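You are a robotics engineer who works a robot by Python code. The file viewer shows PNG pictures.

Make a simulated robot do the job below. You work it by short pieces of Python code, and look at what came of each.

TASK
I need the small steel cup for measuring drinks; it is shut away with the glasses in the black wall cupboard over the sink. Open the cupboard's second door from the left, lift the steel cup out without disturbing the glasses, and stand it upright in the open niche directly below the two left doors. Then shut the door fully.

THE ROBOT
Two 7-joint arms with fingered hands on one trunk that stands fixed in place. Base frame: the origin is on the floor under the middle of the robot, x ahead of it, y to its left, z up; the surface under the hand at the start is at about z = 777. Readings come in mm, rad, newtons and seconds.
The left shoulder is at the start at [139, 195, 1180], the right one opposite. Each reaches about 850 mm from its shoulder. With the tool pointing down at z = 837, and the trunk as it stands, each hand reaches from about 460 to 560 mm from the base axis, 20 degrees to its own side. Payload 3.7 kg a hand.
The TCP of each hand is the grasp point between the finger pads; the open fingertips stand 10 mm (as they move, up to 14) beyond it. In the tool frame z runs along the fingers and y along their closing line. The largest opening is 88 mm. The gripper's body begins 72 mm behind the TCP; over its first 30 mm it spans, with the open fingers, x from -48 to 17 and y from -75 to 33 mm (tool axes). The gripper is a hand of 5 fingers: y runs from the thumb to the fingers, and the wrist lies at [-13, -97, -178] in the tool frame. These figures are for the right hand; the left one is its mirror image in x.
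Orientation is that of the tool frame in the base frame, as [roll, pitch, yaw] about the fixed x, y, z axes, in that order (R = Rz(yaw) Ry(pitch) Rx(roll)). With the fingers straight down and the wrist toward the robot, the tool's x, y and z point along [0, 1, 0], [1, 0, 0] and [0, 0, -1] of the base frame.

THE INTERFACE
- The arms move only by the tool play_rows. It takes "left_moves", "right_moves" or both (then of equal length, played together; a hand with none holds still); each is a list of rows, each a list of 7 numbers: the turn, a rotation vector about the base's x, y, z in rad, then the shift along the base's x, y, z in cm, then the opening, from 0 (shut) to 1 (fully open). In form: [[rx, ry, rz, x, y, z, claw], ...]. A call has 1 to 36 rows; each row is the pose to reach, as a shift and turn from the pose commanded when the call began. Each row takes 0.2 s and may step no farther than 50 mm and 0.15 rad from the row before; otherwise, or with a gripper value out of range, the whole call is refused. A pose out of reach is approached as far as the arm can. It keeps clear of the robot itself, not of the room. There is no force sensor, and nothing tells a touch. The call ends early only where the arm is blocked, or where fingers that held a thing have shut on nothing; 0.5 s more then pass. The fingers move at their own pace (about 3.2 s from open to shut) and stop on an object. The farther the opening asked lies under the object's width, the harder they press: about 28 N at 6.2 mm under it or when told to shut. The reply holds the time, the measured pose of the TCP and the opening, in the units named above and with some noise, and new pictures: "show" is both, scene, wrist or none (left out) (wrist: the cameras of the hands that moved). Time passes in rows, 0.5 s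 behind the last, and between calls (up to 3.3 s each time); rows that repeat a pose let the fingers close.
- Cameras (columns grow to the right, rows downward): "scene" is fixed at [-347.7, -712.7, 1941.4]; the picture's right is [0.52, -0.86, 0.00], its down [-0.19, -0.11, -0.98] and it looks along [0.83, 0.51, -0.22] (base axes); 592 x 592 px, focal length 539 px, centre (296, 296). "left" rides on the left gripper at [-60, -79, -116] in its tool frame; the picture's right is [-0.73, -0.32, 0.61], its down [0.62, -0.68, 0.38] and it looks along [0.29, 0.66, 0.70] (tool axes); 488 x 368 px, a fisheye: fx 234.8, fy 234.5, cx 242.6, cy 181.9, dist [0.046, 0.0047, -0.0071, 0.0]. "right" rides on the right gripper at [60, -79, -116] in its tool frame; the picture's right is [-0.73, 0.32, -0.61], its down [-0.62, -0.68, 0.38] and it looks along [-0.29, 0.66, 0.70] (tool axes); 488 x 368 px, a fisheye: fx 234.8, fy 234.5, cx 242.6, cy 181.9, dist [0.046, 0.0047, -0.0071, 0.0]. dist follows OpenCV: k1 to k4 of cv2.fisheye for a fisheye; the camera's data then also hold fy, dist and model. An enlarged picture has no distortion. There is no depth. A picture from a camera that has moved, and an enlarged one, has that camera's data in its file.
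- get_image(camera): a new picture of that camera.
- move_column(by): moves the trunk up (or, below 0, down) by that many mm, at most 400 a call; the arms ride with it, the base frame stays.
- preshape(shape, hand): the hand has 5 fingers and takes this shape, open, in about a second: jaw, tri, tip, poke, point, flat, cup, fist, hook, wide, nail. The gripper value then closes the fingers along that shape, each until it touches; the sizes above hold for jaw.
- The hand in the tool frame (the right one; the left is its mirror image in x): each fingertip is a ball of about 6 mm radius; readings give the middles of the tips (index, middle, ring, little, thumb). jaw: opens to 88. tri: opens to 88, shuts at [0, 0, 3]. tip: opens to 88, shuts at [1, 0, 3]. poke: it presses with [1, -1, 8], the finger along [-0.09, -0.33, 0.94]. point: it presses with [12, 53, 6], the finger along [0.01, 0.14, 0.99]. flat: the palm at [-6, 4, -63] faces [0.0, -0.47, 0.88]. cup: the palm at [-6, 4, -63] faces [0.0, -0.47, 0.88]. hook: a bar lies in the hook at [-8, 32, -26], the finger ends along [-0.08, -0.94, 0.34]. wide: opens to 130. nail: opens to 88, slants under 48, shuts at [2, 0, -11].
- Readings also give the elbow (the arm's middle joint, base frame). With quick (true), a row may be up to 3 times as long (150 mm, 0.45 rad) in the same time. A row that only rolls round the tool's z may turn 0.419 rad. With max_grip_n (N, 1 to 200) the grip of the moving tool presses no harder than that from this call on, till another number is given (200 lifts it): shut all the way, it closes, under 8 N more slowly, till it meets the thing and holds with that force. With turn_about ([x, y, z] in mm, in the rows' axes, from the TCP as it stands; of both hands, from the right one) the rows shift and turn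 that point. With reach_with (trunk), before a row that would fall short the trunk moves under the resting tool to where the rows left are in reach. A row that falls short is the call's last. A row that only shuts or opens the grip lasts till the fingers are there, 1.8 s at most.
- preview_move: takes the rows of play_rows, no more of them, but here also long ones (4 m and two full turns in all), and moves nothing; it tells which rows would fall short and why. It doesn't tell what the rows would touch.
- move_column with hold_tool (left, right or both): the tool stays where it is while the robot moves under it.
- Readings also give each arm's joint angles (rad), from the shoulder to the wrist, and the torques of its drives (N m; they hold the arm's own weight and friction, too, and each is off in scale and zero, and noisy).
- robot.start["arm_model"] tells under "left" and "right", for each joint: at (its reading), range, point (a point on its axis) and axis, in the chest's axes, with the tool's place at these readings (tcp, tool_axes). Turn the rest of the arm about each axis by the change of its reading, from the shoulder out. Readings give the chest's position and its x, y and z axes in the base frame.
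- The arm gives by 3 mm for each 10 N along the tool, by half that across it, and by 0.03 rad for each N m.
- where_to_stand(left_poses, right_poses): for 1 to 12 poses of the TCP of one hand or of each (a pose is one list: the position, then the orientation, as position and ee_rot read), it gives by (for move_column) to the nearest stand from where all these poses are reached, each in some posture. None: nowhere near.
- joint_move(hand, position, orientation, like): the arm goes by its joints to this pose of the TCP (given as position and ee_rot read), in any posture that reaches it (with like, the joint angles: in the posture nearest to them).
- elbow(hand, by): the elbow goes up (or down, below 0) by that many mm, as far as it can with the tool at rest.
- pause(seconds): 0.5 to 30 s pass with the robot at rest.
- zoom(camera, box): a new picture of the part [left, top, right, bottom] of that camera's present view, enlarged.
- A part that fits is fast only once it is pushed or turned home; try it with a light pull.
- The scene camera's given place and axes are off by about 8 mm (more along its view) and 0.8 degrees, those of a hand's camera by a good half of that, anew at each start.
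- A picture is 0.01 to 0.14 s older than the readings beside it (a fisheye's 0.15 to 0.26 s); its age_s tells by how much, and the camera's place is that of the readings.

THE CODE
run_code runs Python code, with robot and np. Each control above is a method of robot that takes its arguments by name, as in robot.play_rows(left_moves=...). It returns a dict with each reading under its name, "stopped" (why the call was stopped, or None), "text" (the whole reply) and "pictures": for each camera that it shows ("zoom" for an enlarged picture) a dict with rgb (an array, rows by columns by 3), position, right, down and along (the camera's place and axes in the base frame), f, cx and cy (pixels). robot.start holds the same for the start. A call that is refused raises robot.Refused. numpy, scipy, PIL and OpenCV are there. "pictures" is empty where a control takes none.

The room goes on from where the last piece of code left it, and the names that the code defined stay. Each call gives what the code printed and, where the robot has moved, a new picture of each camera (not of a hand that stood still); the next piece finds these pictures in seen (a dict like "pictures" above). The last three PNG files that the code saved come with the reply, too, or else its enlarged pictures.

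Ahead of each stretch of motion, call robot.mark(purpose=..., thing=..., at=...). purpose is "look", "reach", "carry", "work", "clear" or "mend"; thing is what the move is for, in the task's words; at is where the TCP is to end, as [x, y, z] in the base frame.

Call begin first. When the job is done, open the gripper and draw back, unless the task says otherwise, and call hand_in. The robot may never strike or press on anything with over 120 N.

Request:
begin()

```text
The code runs in /workdir/runs/start0.
clock: 0.0
left_position: [507.5, 196.4, 1529.9]
left_ee_rot: [3.141, 0.0, 1.57]
left_grip_width: 87.7
left_shape: jaw
left_fingertips: [[-5.0, 48.9, 2.6], [9.0, 49.8, 3.1], [23.3, 50.3, 0.2], [36.4, 47.6, -16.3], [0.2, -50.6, 1.1]]
left_joint angles: [2.922, 0.483, -1.464, 0.969, 1.712, -2.011, 0.538]
left_joint torques: [9.51, -3.12, 2.62, -1.47, -0.22, 0.49, 0.0]
left_elbow: [288.9, 321.5, 1446.8]
right_position: [225.5, -454.0, 1461.4]
right_ee_rot: [3.141, 0.0, 1.572]
right_grip_width: 87.6
right_shape: jaw
right_fingertips: [[5.8, 49.2, 1.9], [-8.7, 48.9, 3.3], [-22.8, 49.6, 0.1], [-35.8, 48.9, -15.6], [0.0, -50.1, 1.1]]
right_joint angles: [1.103, 2.379, 0.093, 1.361, 2.347, -1.939, -0.084]
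right_joint torques: [-4.93, 9.04, 3.75, -2.91, 0.01, 0.6, 0.04]
right_elbow: [-12.2, -423.5, 1368.1]
trunk travel left (down, up): [-200.0, 215.0]
chest position: [120.8, 0.6, 1186.4]
chest axes: [[0.9543, 0.0, -0.299], [0.0, 1.0, 0.0], [0.299, 0.0, 0.9543]]
at 0 s; pictures: scene, right, left
```

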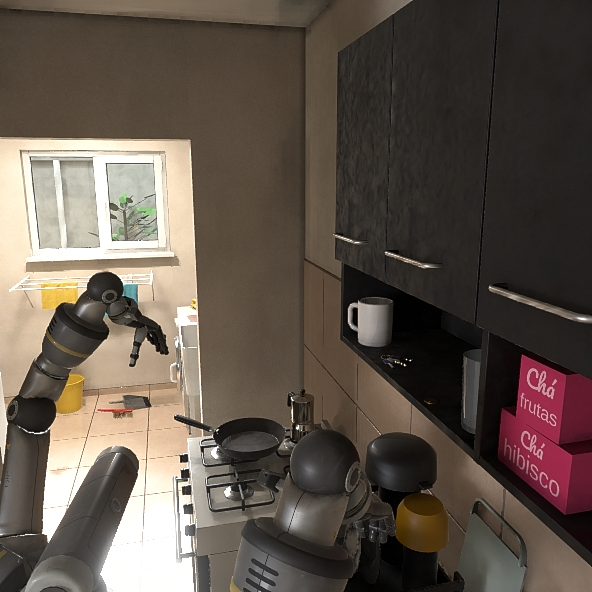

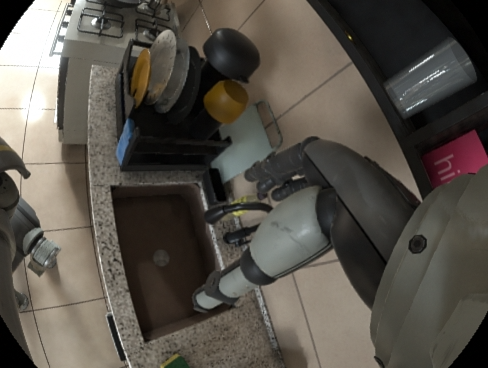

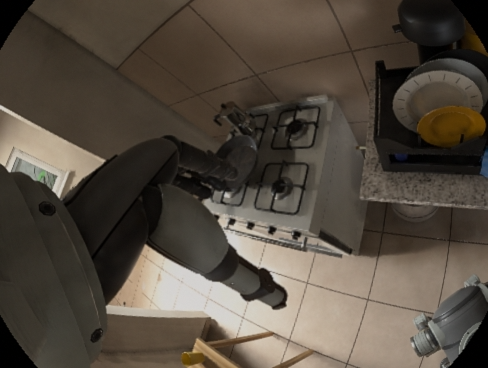

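```python
import pprint
s=robot.start
print(s.keys())
pprint.pprint(s['arm_model'])
for k,p in s['pictures'].items():
    print(k,{a:b for a,b in p.items() if a!='rgb'})
z1=robot.zoom(camera='scene',box=[310,180,510,380])
z2=robot.zoom(camera='scene',box=[392,250,592,450])
z3=robot.zoom(camera='scene',box=[300,0,592,292])
print({a:b for a,b in z1['pictures']['zoom'].items() if a!='rgb'})
print(z1['text'])
```

```text
dict_keys(['stopped', 'text', 'clock', 'left_position', 'left_ee_rot', 'left_grip_width', 'left_shape', 'left_fingertips', 'left_joint angles', 'left_joint torques', 'left_elbow', 'right_position', 'right_ee_rot', 'right_grip_width', 'right_shape', 'right_fingertips', 'right_joint angles', 'right_joint torques', 'right_elbow', 'trunk travel left (down, up)', 'chest position', 'chest axes', 'pictures', 'arm_model'])
{'left': {'at': [2.92098,
                 0.48363,
                 -1.46398,
                 0.96953,
                 1.71182,
                 -2.0101,
                 0.53686],
          'axis': [[0.0, -1.0, 0.0],
                   [-0.9758, 0.0, 0.2187],
                   [-0.1937, -0.465, -0.8639],
                   [0.9811, -0.0944, -0.1691],
                   [-0.1071, 0.4629, -0.8799],
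                   [-0.2977, -0.8593, -0.4158],
                   [-0.813, 0.0, 0.5822]],
          'point': [[20.0, 125.0, 0.0],
                    [20.0, 195.0, 0.0],
                    [39.3, 241.4, 86.3],
                    [84.3, 323.3, 301.7],
                    [99.7, 304.3, 401.6],
                    [122.1, 207.6, 585.4],
                    [166.8, 207.6, 553.3]],
          'range': [[-1.15192, 2.96706],
                    [-0.40143, 2.56563],
                    [-2.56563, 2.56563],
                    [0.03491, 2.51327],
                    [-2.86234, 2.86234],
                    [-2.00713, 2.00713],
                    [-3.00197, 3.00197]],
          'slides': [False, False, False, False, False, False, False],
          'tcp': [267.7, 195.0, 444.6],
          'tool_axes': [[0.0, 1.0, 0.0],
                        [0.9543, 0.0, 0.2989],
                        [0.2989, 0.0, -0.9543]]},
 'right': {'at': [1.10322,
                  2.37923,
                  0.09233,
                  1.36136,
                  2.34747,
                  -1.93836,
                  -0.08395],
           'axis': [[0.0, -1.0, 0.0],
                    [-0.4507, 0.0, -0.8927],
                    [-0.6455, -0.6907, 0.326],
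                    [-0.6555, 0.7201, 0.2277],
                    [0.2492, -0.0783, 0.9653],
                    [-0.049, -0.9965, -0.0682],
                    [0.813, -0.0001, -0.5822]],
           'point': [[20.0, -125.0, 0.0],
                     [20.0, -195.0, 0.0],
                     [-44.5, -264.0, 32.5],
                     [-183.1, -422.9, 136.0],
                     [-180.0, -451.2, 234.7],
                     [-127.9, -467.6, 436.4],
                     [-83.2, -467.6, 404.4]],
           'range': [[-1.15192, 2.96706],
                     [-0.40143, 2.56563],
                     [-2.56563, 2.56563],
                     [0.03491, 2.51327],
                     [-2.86234, 2.86234],
                     [-2.00713, 2.00713],
                     [-3.00197, 3.00197]],
           'slides': [False, False, False, False, False, False, False],
           'tcp': [17.7, -455.0, 295.6],
           'tool_axes': [[0.0001, 1.0, 0.0],
                         [0.9543, -0.0001, 0.2989],
                         [0.2989, -0.0001, -0.9543]]}}
scene {'position': array([-347.7, -712.7, 1941.4]), 'right': array([ 0.5176, -0.8556,  0.    ]), 'down': array([-0.1871, -0.1132, -0.9758]), 'along': array([ 0.8349,  0.5051, -0.2187]), 'f': 539.1, 'cx': 296.0, 'cy': 296.0, 'age_s': 0.035}
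right {'position': array([ 146.5, -394.8, 1577.8]), 'right': array([ 0.3239, -0.7266,  0.6059]), 'down': array([-0.6806, -0.6239, -0.3841]), 'along': array([ 0.6571, -0.288 , -0.6966]), 'f': 234.8, 'cx': 242.6, 'cy': 181.9, 'fy': 234.5, 'dist': array([ 0.046 ,  0.0047, -0.0071,  0.    ]), 'model': 'fisheye', 'age_s': 0.184}
left {'position': array([ 430.1,  135.2, 1646. ]), 'right': array([-0.3219, -0.7278, -0.6056]), 'down': array([-0.6832,  0.6214, -0.3836]), 'along': array([ 0.6554,  0.2902, -0.6973]), 'f': 234.8, 'cx': 242.6, 'cy': 181.9, 'fy': 234.5, 'dist': array([ 0.046 ,  0.0047, -0.0071,  0.    ]), 'model': 'fisheye', 'age_s': 0.162}
{'position': array([-347.7, -712.7, 1941.4]), 'right': array([ 0.5176, -0.8556,  0.    ]), 'down': array([-0.1871, -0.1132, -0.9758]), 'along': array([ 0.8349,  0.5051, -0.2187]), 'f': 1595.7, 'cx': -41.4, 'cy': 343.4, 'age_s': 0.035}
2.96 times; it has an f, cx and cy of its own
at 0 s; pictures: 002_zoom.png, 003_zoom.png, 004_zoom.png
```

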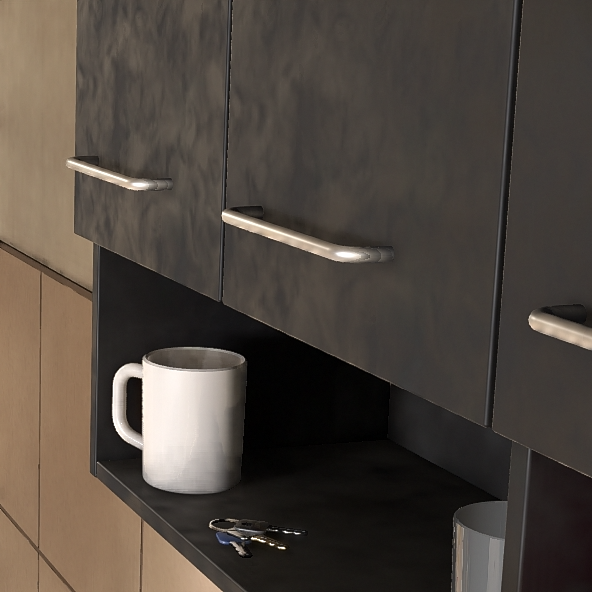

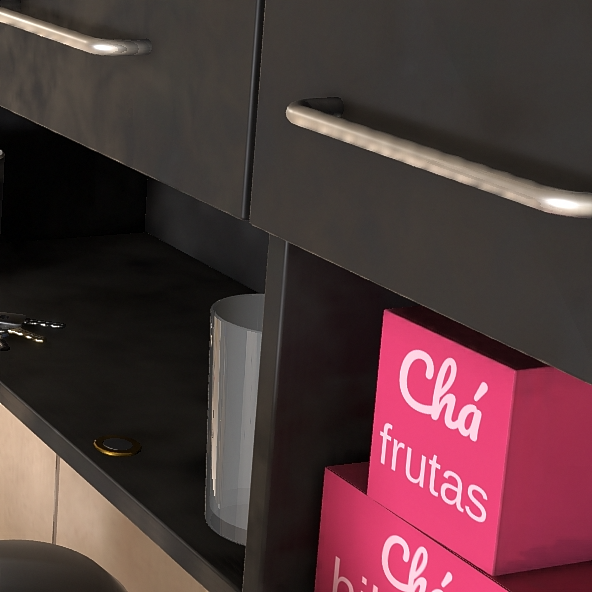

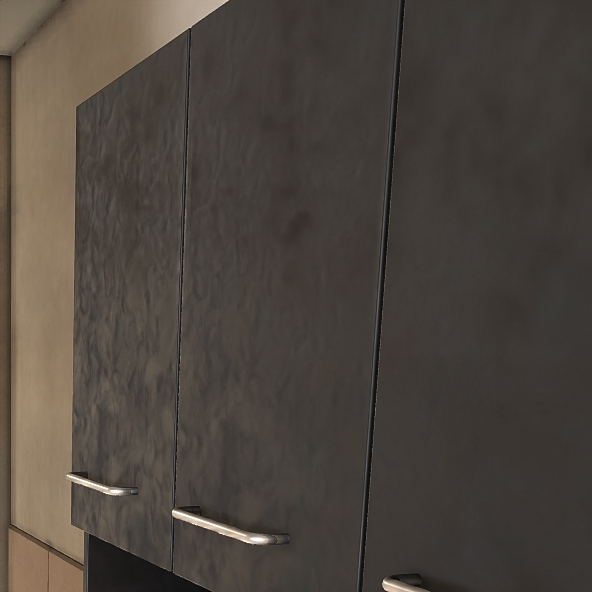

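```python
import cv2
from PIL import Image
from scipy.spatial.transform import Rotation as Rot
from scipy.optimize import least_squares
np.set_printoptions(precision=3,suppress=True,linewidth=150)
def ray(p,u,v):
    if p.get('model')=='fisheye':
        K=np.array([[p['f'],0,p['cx']],[0,p['fy'],p['cy']],[0,0,1.]])
        x,y=(u-p['cx'])/p['f'],(v-p['cy'])/p['fy']
        td=np.hypot(x,y); t=td; k=p['dist']
        for _ in range(30):
            t=td/(1+k[0]*t**2+k[1]*t**4+k[2]*t**6+k[3]*t**8)
        c=np.array([x/td*np.sin(t),y/td*np.sin(t),np.cos(t)])
    else:
        c=np.array([(u-p['cx'])/p['f'],(v-p['cy'])/p.get('fy',p['f']),1])
    d=c[0]*np.array(p['right'])+c[1]*np.array(p['down'])+c[2]*np.array(p['along'])
    return np.array(p['position'],float),d/np.linalg.norm(d)
def proj(p,X):
    d=np.array(X,float)-p['position']
    c=np.array([d@p['right'],d@p['down'],d@p['along']])
    if p.get('model')=='fisheye':
        r=np.hypot(c[0],c[1]); t=np.arctan2(r,c[2]);k=p['dist']
        td=t*(1+k[0]*t**2+k[1]*t**4+k[2]*t**6+k[3]*t**8)
        return np.array([p['cx']+p['f']*td*c[0]/r,p['cy']+p['fy']*td*c[1]/r])
    return np.array([p['cx']+p['f']*c[0]/c[2],p['cy']+p.get('fy',p['f'])*c[1]/c[2]])
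def tri(*rays):
    A=np.zeros((3,3));b=np.zeros(3)
    for o,d in rays:
        M=np.eye(3)-np.outer(d,d);A+=M;b+=M@o
    X=np.linalg.solve(A,b)
    return X,[round(float(np.linalg.norm(np.cross(X-o,d))),1) for o,d in rays]
def onplane(r,n,c):
    o,d=r;n=np.array(n,float);return o+d*(c-n@o)/(n@d)
def save(p,name,scale=1,gamma=1.0,box=None):
    im=p['rgb'] if isinstance(p,dict) else p
    if box: im=im[box[1]:box[3],box[0]:box[2]]
    im=(255*(im/255.)**gamma).astype(np.uint8)
    if scale!=1: im=cv2.resize(im,None,fx=scale,fy=scale,interpolation=cv2.INTER_CUBIC)
    Image.fromarray(im).save(name)
def zoom(cam,box): return robot.zoom(camera=cam,box=box)['pictures']['zoom']
S0=s['pictures']['scene'];R0=s['pictures']['right'];L0=s['pictures']['left']
Z1,Z2,Z3=[z['pictures']['zoom'] for z in (z1,z2,z3)]
ZR=zoom('right',[290,0,488,198])
print({a:b for a,b in ZR.items() if a!='rgb'},ZR['rgb'].shape)
save(ZR,'a.png',2,0.55);save(R0,'b.png',2,0.6);save(S0,'c.png',2,0.6)
```

```text
{'position': array([ 146.5, -394.8, 1577.8]), 'right': array([ 0.324, -0.727,  0.606]), 'down': array([-0.681, -0.624, -0.384]), 'along': array([ 0.657, -0.288, -0.697]), 'f': 217.1, 'cx': 22.1, 'cy': 465.5, 'age_s': 0.184} (488, 488, 3)
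at 0 s; pictures: a.png, b.png, c.png
```

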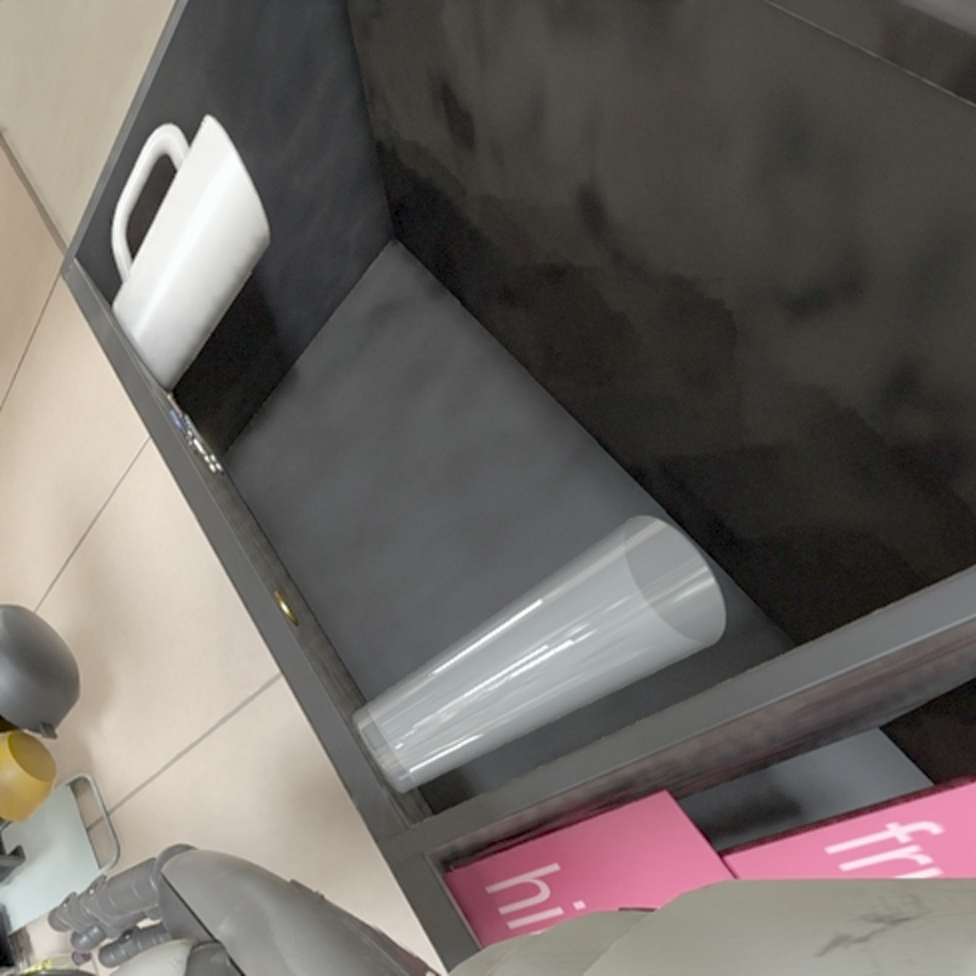

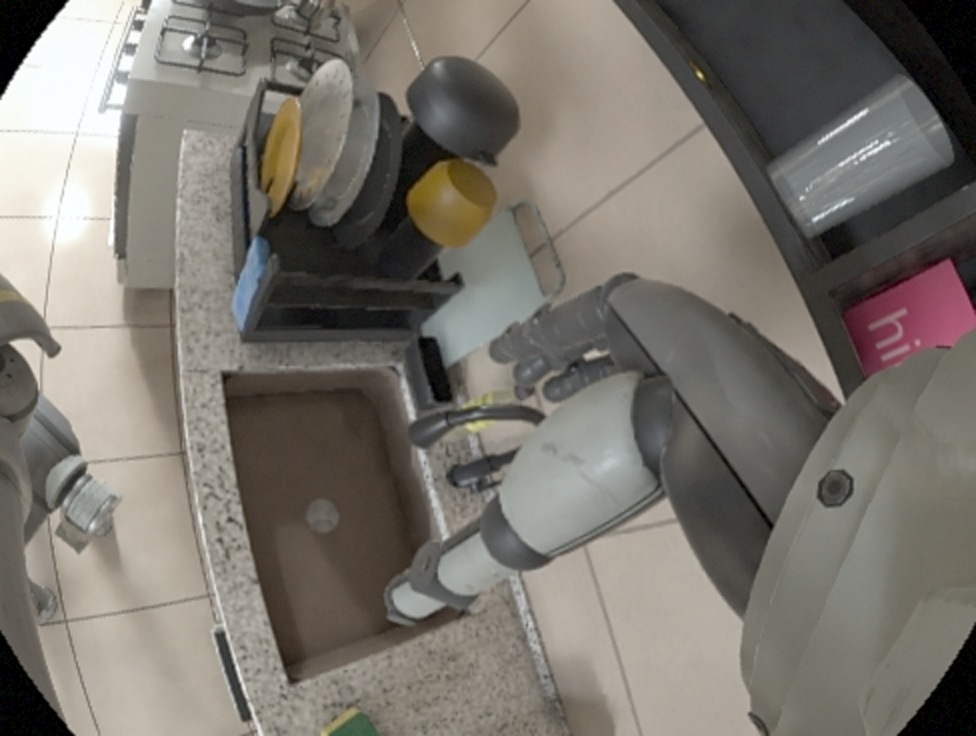

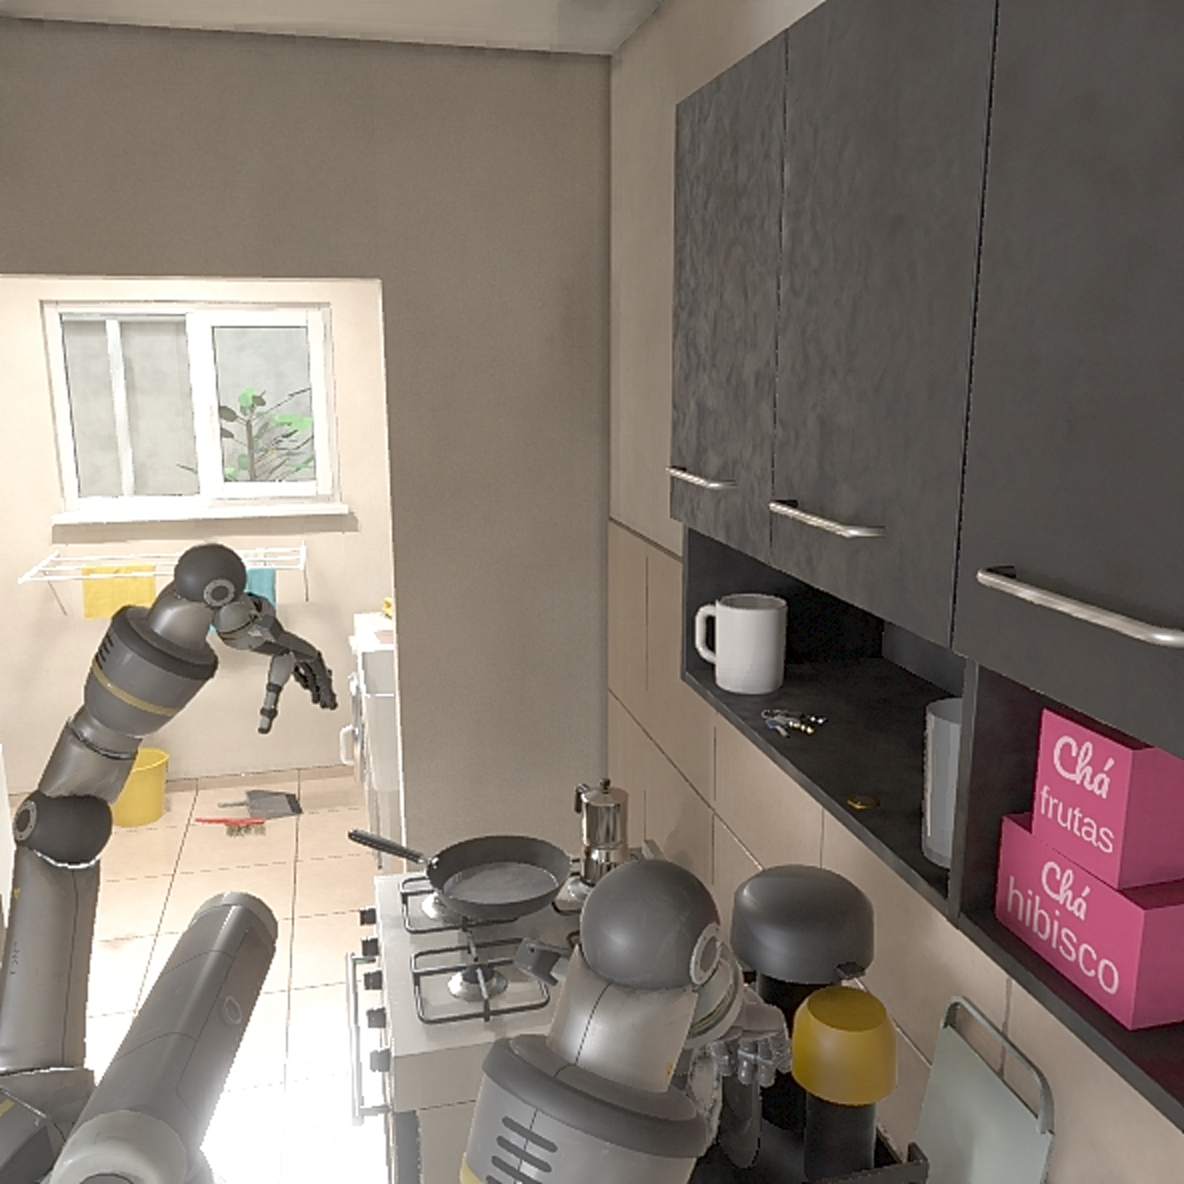

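```python
pts={'nicheLF':(ray(Z1,97,462),ray(ZR,37.5,130)),
'coin':(ray(Z2,118,446),ray(ZR,143,303)),
'nicheLB':(ray(Z1,388,438),ray(ZR,112,227.5)),
'nicheRF':(ray(S0,473.5,450),ray(ZR,204,414)),
'pink':(ray(Z2,326,468),ray(ZR,333.5,395.5)),
'keyblue':(ray(Z1,226,538),ray(ZR,89,209))}
for k,v in pts.items(): print(k,*tri(*v))
# directions of horizontal lines
def hdir(p,a,b):
    n=np.cross(ray(p,*a)[1],ray(p,*b)[1]); d=np.cross(n,[0,0,1]); d/=np.linalg.norm(d); 
    if d[0]<0:d=-d
    return d,np.degrees(np.arctan2(d[1],d[0])),n/np.linalg.norm(n)
a=hdir(Z1,(75,232),(486,426));b=hdir(Z3,(77,106),(229,0));c=hdir(S0,(341.5,339.5),(592,562));print(a,b,c,sep='\n')
v=np.cross(b[2],c[2]);v/=np.linalg.norm(v);print(v,np.degrees(np.arctan(v[1]/v[0])))
ZA=zoom('scene',[370,220,470,320]);save(ZA,'a.png',1.5,0.6)
ZB=zoom('scene',[420,380,520,480]);save(ZB,'b.png',1.5,0.6)
ZC=zoom('right',[388,0,488,100]);save(ZC,'c.png',1.5,0.6)
```

```text
nicheLF [ 794.893 -158.137 1556.345] [2.8, 2.8]
coin [ 529.611 -459.584 1556.719] [0.9, 0.9]
nicheLB [ 969.88 -344.86 1563.83] [1.3, 1.3]
nicheRF [ 392.255 -563.995 1555.264] [0.5, 0.5]
pink [ 387.307 -598.139 1630.386] [0.8, 0.8]
keyblue [ 669.41  -319.177 1559.138] [0.2, 0.2]
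(array([ 0.706,  0.708, -0.   ]), np.float64(45.09171531367296), array([-0.31 ,  0.309, -0.899]))
(array([ 0.709,  0.705, -0.   ]), np.float64(44.82910138289991), array([ 0.395, -0.397, -0.829]))
(array([ 0.703,  0.711, -0.   ]), np.float64(45.34434691288675), array([-0.487,  0.481, -0.729]))
[ 0.706  0.709 -0.004] 45.128950742243944
at 0 s; pictures: a.png, b.png, c.png
```

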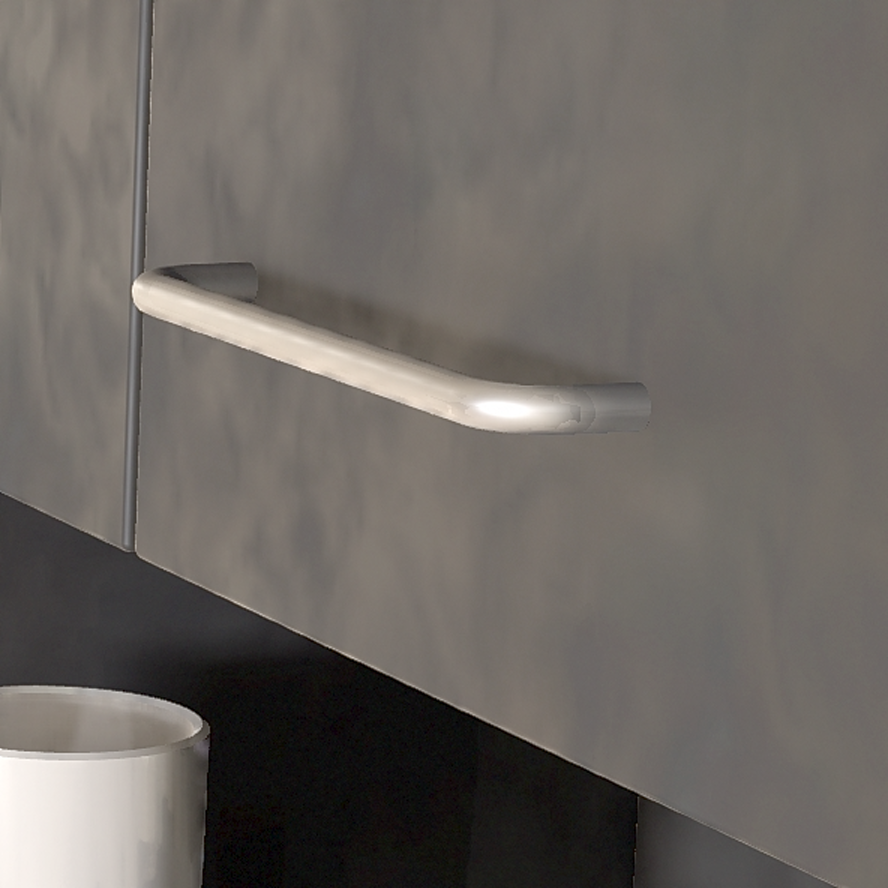

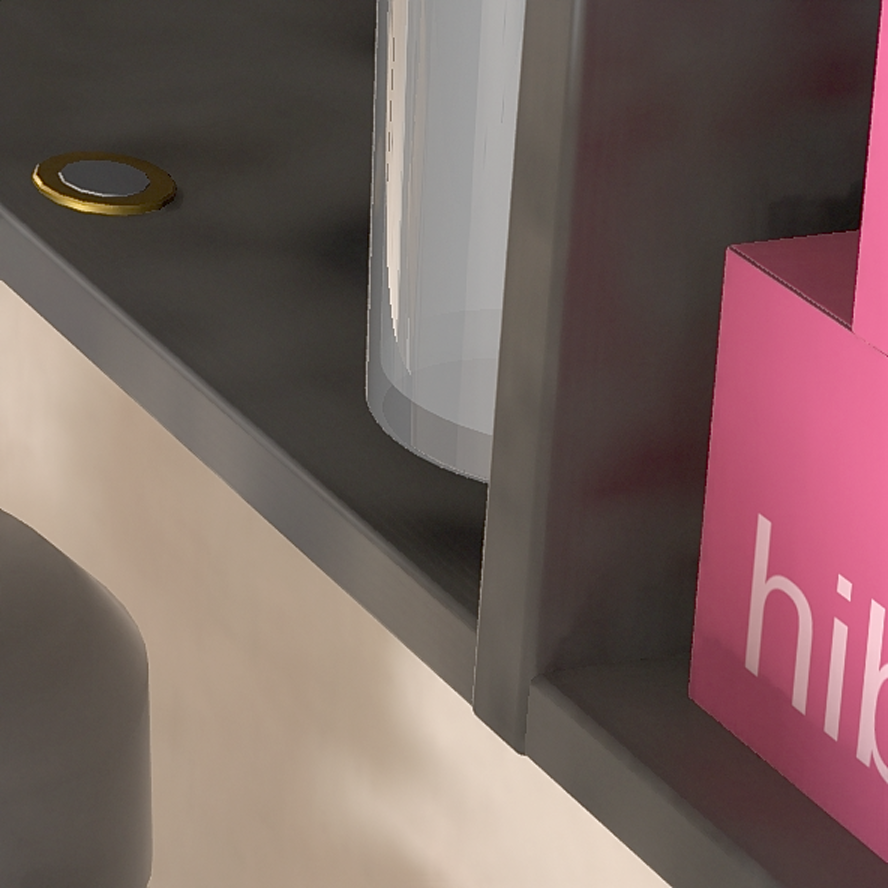

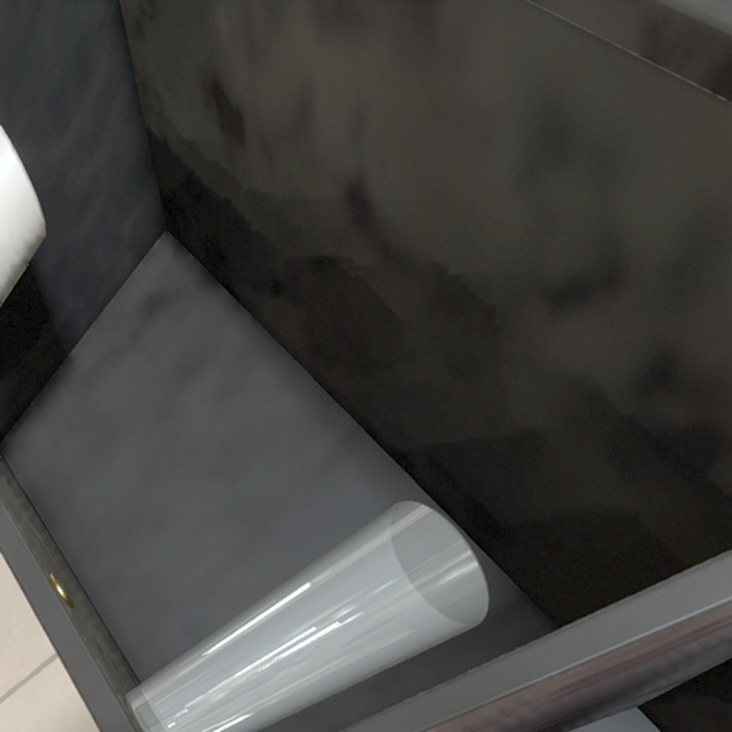

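```python
N=np.array([1,-1,0])/2**.5;Lf=np.array([1,1,0])/2**.5;UP=np.array([0,0,1.])
C=np.array([N,Lf,UP]).T
def toC(X):return C.T@np.array(X,float)
def toB(X):return C@np.array(X,float)
for k,v in pts.items(): print(k,toC(tri(*v)[0]))
nd=658
for k,r in {'d2 BL':ray(ZA,136/1.5,553/1.5),'d2 BR':ray(Z1,485,426),'d1 BL':ray(Z1,75,232),'d1 TL':ray(Z3,77,106),'d2 TL':ray(Z3,191,28),'hL foot':ray(ZA,254/1.5,282/1.5),'hR foot':ray(ZA,645/1.5,406/1.5),'h1L':ray(Z1,97,161),'h1R':ray(Z1,171,184),'h3L':ray(Z2,338,108)}.items():
    print(k,toC(onplane(r,N,nd)))
zh=toC(onplane(ray(ZA,645/1.5,406/1.5),N,nd))[2]
for uv in [(200,310),(300,346),(430,391)]:
    print('bar',toC(onplane(ray(ZA,uv[0]/1.5,uv[1]/1.5),UP,zh)))
print('dia',48/1.5/ZA['f']*np.linalg.norm(onplane(ray(ZA,645/1.5,406/1.5),N,nd)-S0['position']))
for k,r in {'mugL':ray(Z1,143,476),'mugR':ray(Z1,241,478),'key1':ray(Z1,210,524),'key2':ray(Z1,306,532),'key3':ray(Z1,250,556),'key4':ray(Z1,286,548),'coin':ray(Z2,118,446),'coinL':ray(ZB,32/1.5,180/1.5),'coinR':ray(ZB,178/1.5,188/1.5),'glassL':ray(ZB,367/1.5,400/1.5),'glassF':ray(ZB,487/1.5,482/1.5),'front':ray(ZB,0,207/1.5),'front2':ray(ZB,476/1.5,635/1.5)}.items():
    print(k,toC(onplane(r,UP,1555)))
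print('right',toC(s['right_position']),'left',toC(s['left_position']),'cam',toC(S0['position']))
print('shoulders',toC([139,195,1180]),toC([139,-195,1180]))
print([m for m in dir(robot) if not m.startswith('_')])
```

```text
nicheLF [ 673.893  450.255 1556.345]
coin [ 699.466   49.517 1556.719]
nicheLB [ 929.661  441.956 1563.83 ]
nicheRF [ 676.171 -121.438 1555.264]
pink [ 696.816 -149.081 1630.386]
keyblue [ 699.037  247.652 1559.138]
d2 BL [ 658.     173.889 1745.335]
d2 BR [ 658.    -127.116 1745.947]
d1 BL [ 658.     478.322 1745.69 ]
d1 TL [ 658.     483.134 2208.967]
d2 TL [ 658.     178.232 2208.401]
hL foot [ 658.     120.871 1810.131]
hR foot [ 658.     -34.809 1810.381]
h1L [ 658.     426.261 1808.888]
h1R [ 658.     269.248 1809.548]
h3L [ 658.    -189.788 1809.92 ]
bar [ 631.234   86.167 1810.381]
bar [ 630.363   40.027 1810.381]
bar [ 630.212  -11.931 1810.381]
dia 8.318893712880993
mugL [ 697.705  413.117 1555.   ]
mugR [ 772.385  389.208 1555.   ]
key1 [ 704.517  290.127 1555.   ]
key2 [ 765.251  257.031 1555.   ]
key3 [ 705.275  220.41  1555.   ]
key4 [ 736.552  229.352 1555.   ]
coin [ 700.968   51.157 1555.   ]
coinL [ 687.639   56.163 1555.   ]
coinR [ 713.817   45.729 1555.   ]
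glassL [ 701.049  -46.376 1555.   ]
glassF [ 704.579  -79.379 1555.   ]
front [ 675.565   45.795 1555.   ]
front2 [ 673.726 -125.999 1555.   ]
right [ 480.479 -161.574 1461.4  ] left [ 219.981  497.732 1529.9  ] cam [ 258.094 -749.816 1941.4  ]
shoulders [ -39.598  236.174 1180.   ] [ 236.174  -39.598 1180.   ]
['Refused', 'start']
at 0 s; pictures: none, as the robot has not moved
```

```python
AM=s['arm_model']
def fk(q,hand='right',chest=None):
    m=AM[hand];R=np.eye(3);t=np.zeros(3);P=[];A=[]
    for i in range(7):
        a=np.array(m['axis'][i]);a=a/np.linalg.norm(a);p=np.array(m['point'][i])
        P.append(R@p+t);A.append(R@a)
        Ri=Rot.from_rotvec(a*(q[i]-m['at'][i])).as_matrix()
        t=R@(p-Ri@p)+t;R=R@Ri
    tcp=R@np.array(m['tcp'])+t;Rt=R@np.array(m['tool_axes']).T
    cp,cR=chest
    return cR@tcp+cp,cR@Rt,np.array(P)@cR.T+cp,np.array(A)@cR.T
def chest_of(r):return np.array(r['chest position']),np.array(r['chest axes']).T
ch=chest_of(s)
print(fk(s['right_joint angles'],'right',ch)[:3])
def Rz(d):return Rot.from_euler('z',d,degrees=True).as_matrix()
def Ry(d):return Rot.from_euler('y',d,degrees=True).as_matrix()
def Rx(d):return Rot.from_euler('x',d,degrees=True).as_matrix()
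def pose6(pC,RC):return list(map(float,toB(pC)))+list(map(float,Rot.from_matrix(C@RC).as_euler('xyz')))
RH=np.array([[0,1,0],[0,0,1],[1,0,0.]]).T  # x=L,y=up,z=N
RCUP=np.array([[0,0,1],[0,-1,0],[1,0,0.]]).T
hinge=np.array([666,-127,0.])
def doorpose(a,p0,R0):return hinge+Rz(a)@(p0-hinge),Rz(a)@R0
p0=np.array([634,60,1810.])
sets={'door':[pose6(*doorpose(a,p0,RH)) for a in (0,30,60,90,100)],
'cup':[pose6([n,30,1825],RCUP) for n in (620,740,800)],
'niche':[pose6([n,140,1615],RCUP) for n in (620,740)]}
sets['all']=sum(sets.values(),[])
for k,v in sets.items():
    print(k,robot.where_to_stand(right_poses=v)['text'])
ZD=zoom('scene',[440,230,540,345]);save(ZD,'a.png',1.5,0.55)
ZE=zoom('scene',[0,260,330,592]);save(ZE,'b.png',1.5,0.7)
ZF=zoom('scene',[220,410,402,592]);save(ZF,'c.png',1.5,0.6)
```

```text
(array([ 225.993, -454.431, 1463.256]), array([[ 0.,  1., -0.],
       [ 1., -0., -0.],
       [-0., -0., -1.]]), array([[ 139.886, -124.4  , 1180.42 ],
       [ 139.886, -194.4  , 1180.42 ],
       [  88.074, -263.417, 1230.721],
       [ -13.2  , -422.341, 1370.937],
       [  19.233, -450.631, 1464.216],
       [ 129.177, -466.995, 1641.175],
       [ 162.259, -467.003, 1597.266]]))
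solution.py:74: UserWarning: Gimbal lock detected. Setting third angle to zero since it is not possible to uniquely determine all angles.
door by: 200.0
cup by: None
niche by: 200.0
all by: None
at 0 s; pictures: scene, a.png, b.png, c.png
```

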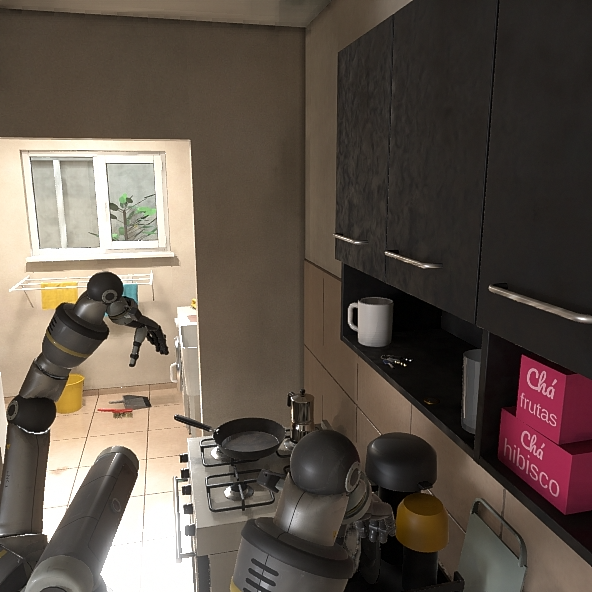

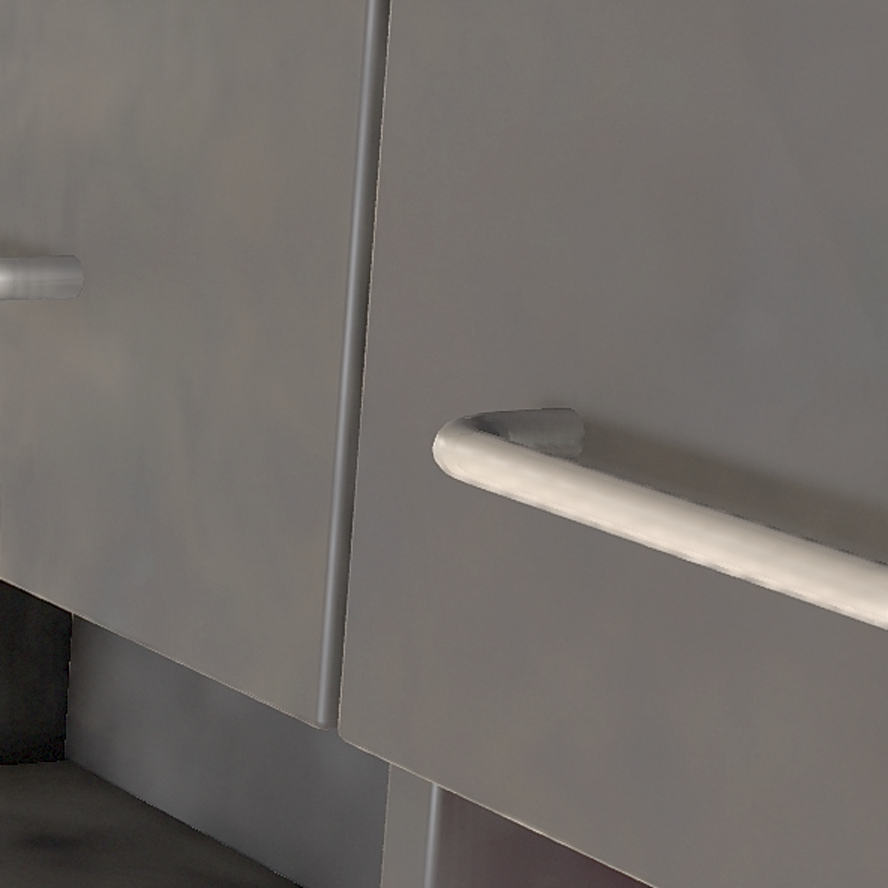

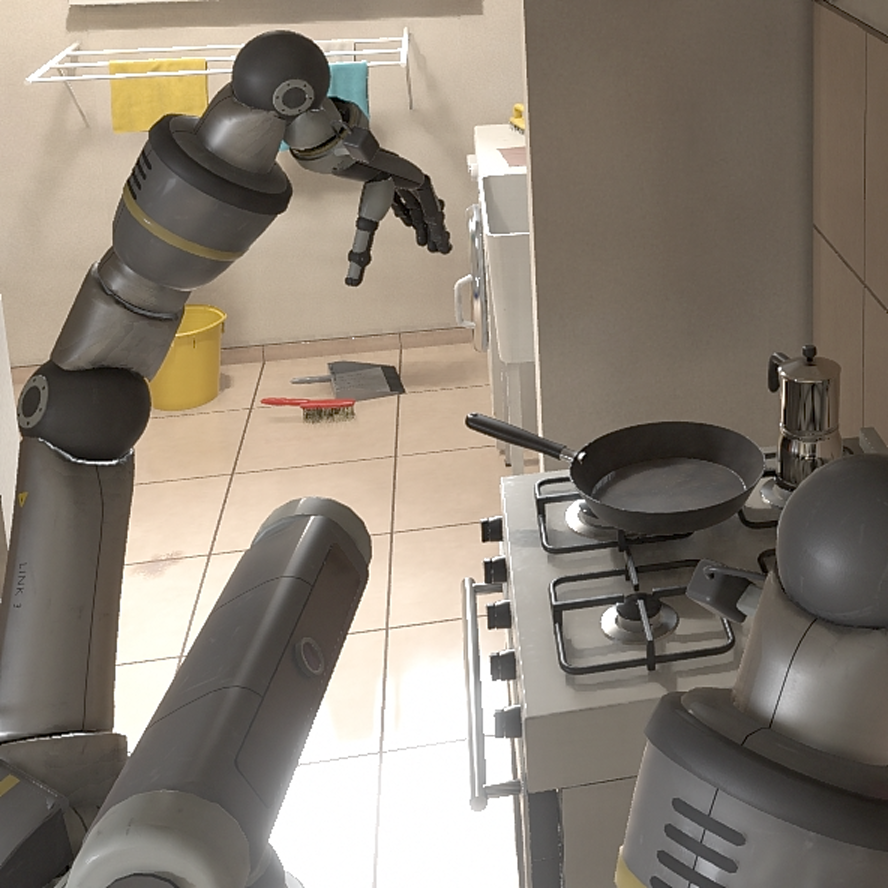

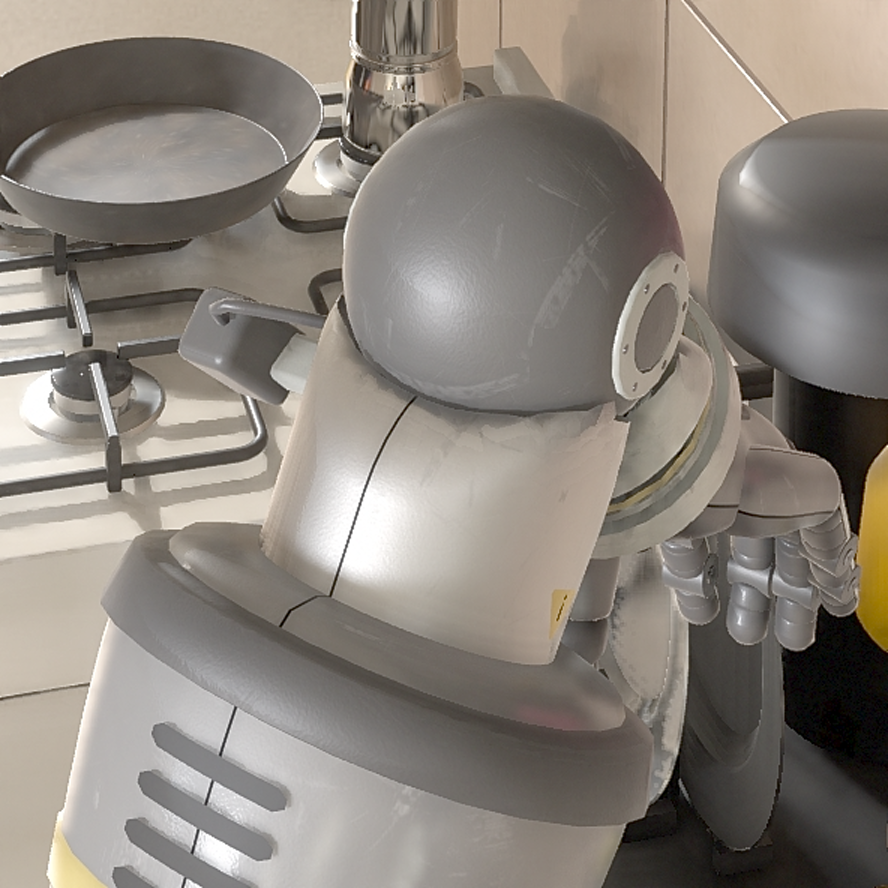

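```python
import warnings;warnings.filterwarnings('ignore')
for l in (-30,30,100):
  for yaw in (0,20,37):
    print(l,yaw,[robot.where_to_stand(right_poses=[pose6([n,l,1825],Rz(yaw)@RCUP)])['by'] for n in (660,700,730,760,800)])
LO=np.array(AM['right']['range'])[:,0];HI=np.array(AM['right']['range'])[:,1]
def ik(pC,RC,q0,chest,w=0.5,hand='right'):
    p=toB(pC);R=C@RC;q0=np.clip(q0,LO+1e-4,HI-1e-4)
    def f(q):
        t,Rt,_,_=fk(q,hand,chest)
        return np.r_[t-p,300*Rot.from_matrix(Rt@R.T).as_rotvec(),w*(q-q0)]
    r=least_squares(f,q0,bounds=(LO,HI))
    return r.x,np.linalg.norm(r.fun[:6])
ch2=(ch[0]+[0,0,215],ch[1])
for l in (-30,30,100):
  for yaw in (0,20,37):
    print(l,yaw,[round(float(np.linalg.norm(np.array([n,l,1825])+Rz(yaw)@RCUP@[-13,-97,-178]-toC([139,-195,1395])))) for n in (660,700,730,760,800)])
```

```text
-30 0 [200.0, 200.0, 200.0, None, None]
-30 20 [200.0, 200.0, 200.0, 200.0, None]
-30 37 [200.0, 200.0, 200.0, 200.0, 200.0]
30 0 [200.0, 200.0, None, None, None]
30 20 [200.0, 200.0, 200.0, 200.0, None]
30 37 [200.0, 200.0, 200.0, 200.0, None]
100 0 [200.0, None, None, None, None]
100 20 [200.0, 200.0, 200.0, None, None]
100 37 [200.0, 200.0, 200.0, 200.0, None]
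-30 0 [496, 517, 534, 552, 578]
-30 20 [475, 495, 511, 529, 555]
-30 37 [473, 494, 510, 528, 553]
30 0 [512, 532, 549, 567, 592]
30 20 [483, 503, 520, 537, 562]
30 37 [475, 495, 511, 529, 554]
100 0 [539, 558, 574, 591, 615]
100 20 [503, 522, 537, 554, 579]
100 37 [486, 505, 522, 539, 564]
at 0 s; pictures: scene
```

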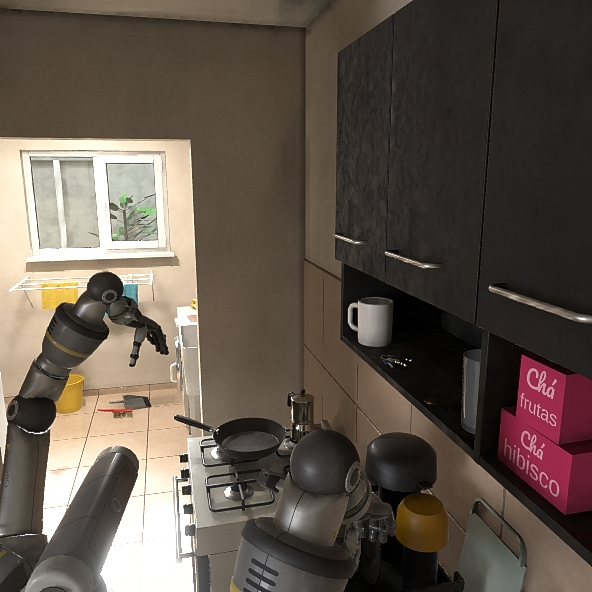

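```python
robot.mark(purpose='reach',thing="handle of the cupboard's second door from the left",at=[float(v) for v in toB([634,60,1810])])
r=robot.move_column(by=215)
print(r['text'])
```

```text
clock: 3.2
left_position: [507.5, 193.0, 1745.6]
left_ee_rot: [3.139, -0.002, 1.57]
left_grip_width: 87.7
left_shape: jaw
left_fingertips: [[-5.0, 48.9, 2.6], [9.0, 49.8, 3.1], [23.3, 50.3, 0.2], [36.4, 47.6, -16.3], [0.2, -50.6, 1.1]]
left_joint angles: [2.429, 0.232, -1.056, 0.508, 1.159, -2.011, 0.232]
left_joint torques: [13.09, -1.35, 1.55, 0.96, -0.18, 0.66, -0.03]
left_elbow: [257.4, 246.0, 1657.4]
right_position: [224.1, -455.5, 1676.8]
right_ee_rot: [3.139, 0.001, 1.571]
right_grip_width: 87.6
right_shape: jaw
right_fingertips: [[5.8, 49.2, 1.9], [-8.7, 48.9, 3.3], [-22.8, 49.6, 0.1], [-35.8, 48.9, -15.6], [0.0, -50.1, 1.1]]
right_joint angles: [0.545, 2.189, 0.412, 1.36, 2.15, -1.915, 0.058]
right_joint torques: [-0.89, 12.7, 4.26, -2.74, 0.05, 0.63, -0.01]
right_elbow: [-27.0, -459.9, 1587.4]
trunk travel left (down, up): [-415.0, 0.0]
chest position: [31.6, 0.9, 1398.3]
chest axes: [[1.0, 0.0, -0.007], [0.0, 1.0, 0.0005], [0.007, -0.0005, 1.0]]
at 3 s; pictures: scene, right, left
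```

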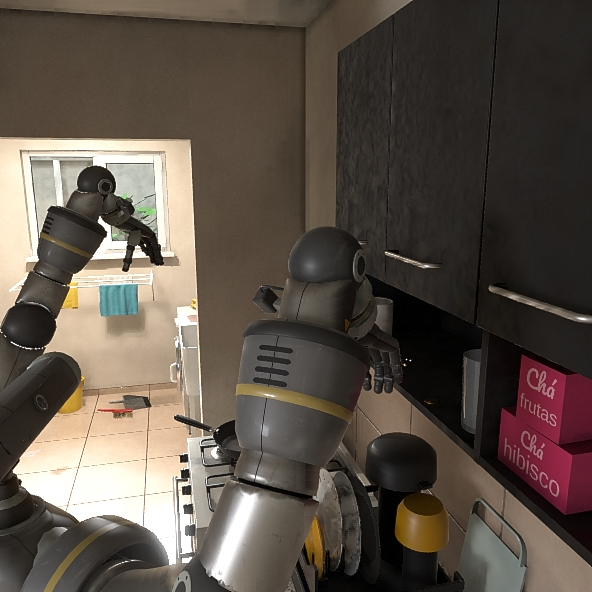

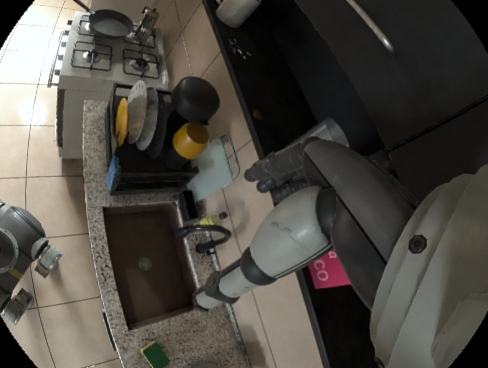

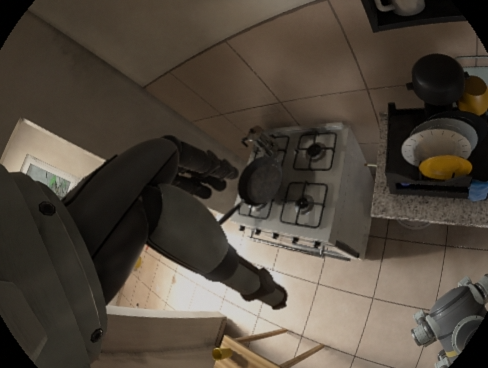

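```python
R1=seen['right'];S1=seen['scene'];L1=seen['left'];last=r
ZR1=zoom('right',[300,0,460,170]);save(ZR1,'a.png',2,0.6)
ZR1b=zoom('right',[190,0,360,170]);save(ZR1b,'b.png',2,0.55)
ZL1=zoom('left',[350,0,488,60]);save(ZL1,'c.png',2,0.55)
print(ZR1['rgb'].shape,ZR1b['rgb'].shape,ZL1['rgb'].shape)
for k,X in {'hL':[658,121,1810],'hR':[658,-35,1810],'BR':[658,-127,1745.5],'BL':[658,174,1745.5],'coin':[700,50,1556]}.items():
    print(k,2*proj(ZR1,toB(X)),2*proj(ZR1b,toB(X)),2*proj(ZL1,toB(X)))
```

```text
(488, 488, 3) (488, 488, 3) (488, 488, 3)
hL [217.723 452.711] [ 806.403 -132.029] [-7080.715  8443.098]
hR [363.904 667.215] [1115.886  322.102] [-2437.246  2968.96 ]
BR [302.47  919.272] [985.823 855.737] [-2625.881  2674.177]
BL [ 89.479 520.019] [534.895  10.471] [ 4300.546 -3301.581]
coin [  3.849 858.651] [353.607 727.394] [2979.775 -534.865]
at 3 s; pictures: a.png, b.png, c.png
```

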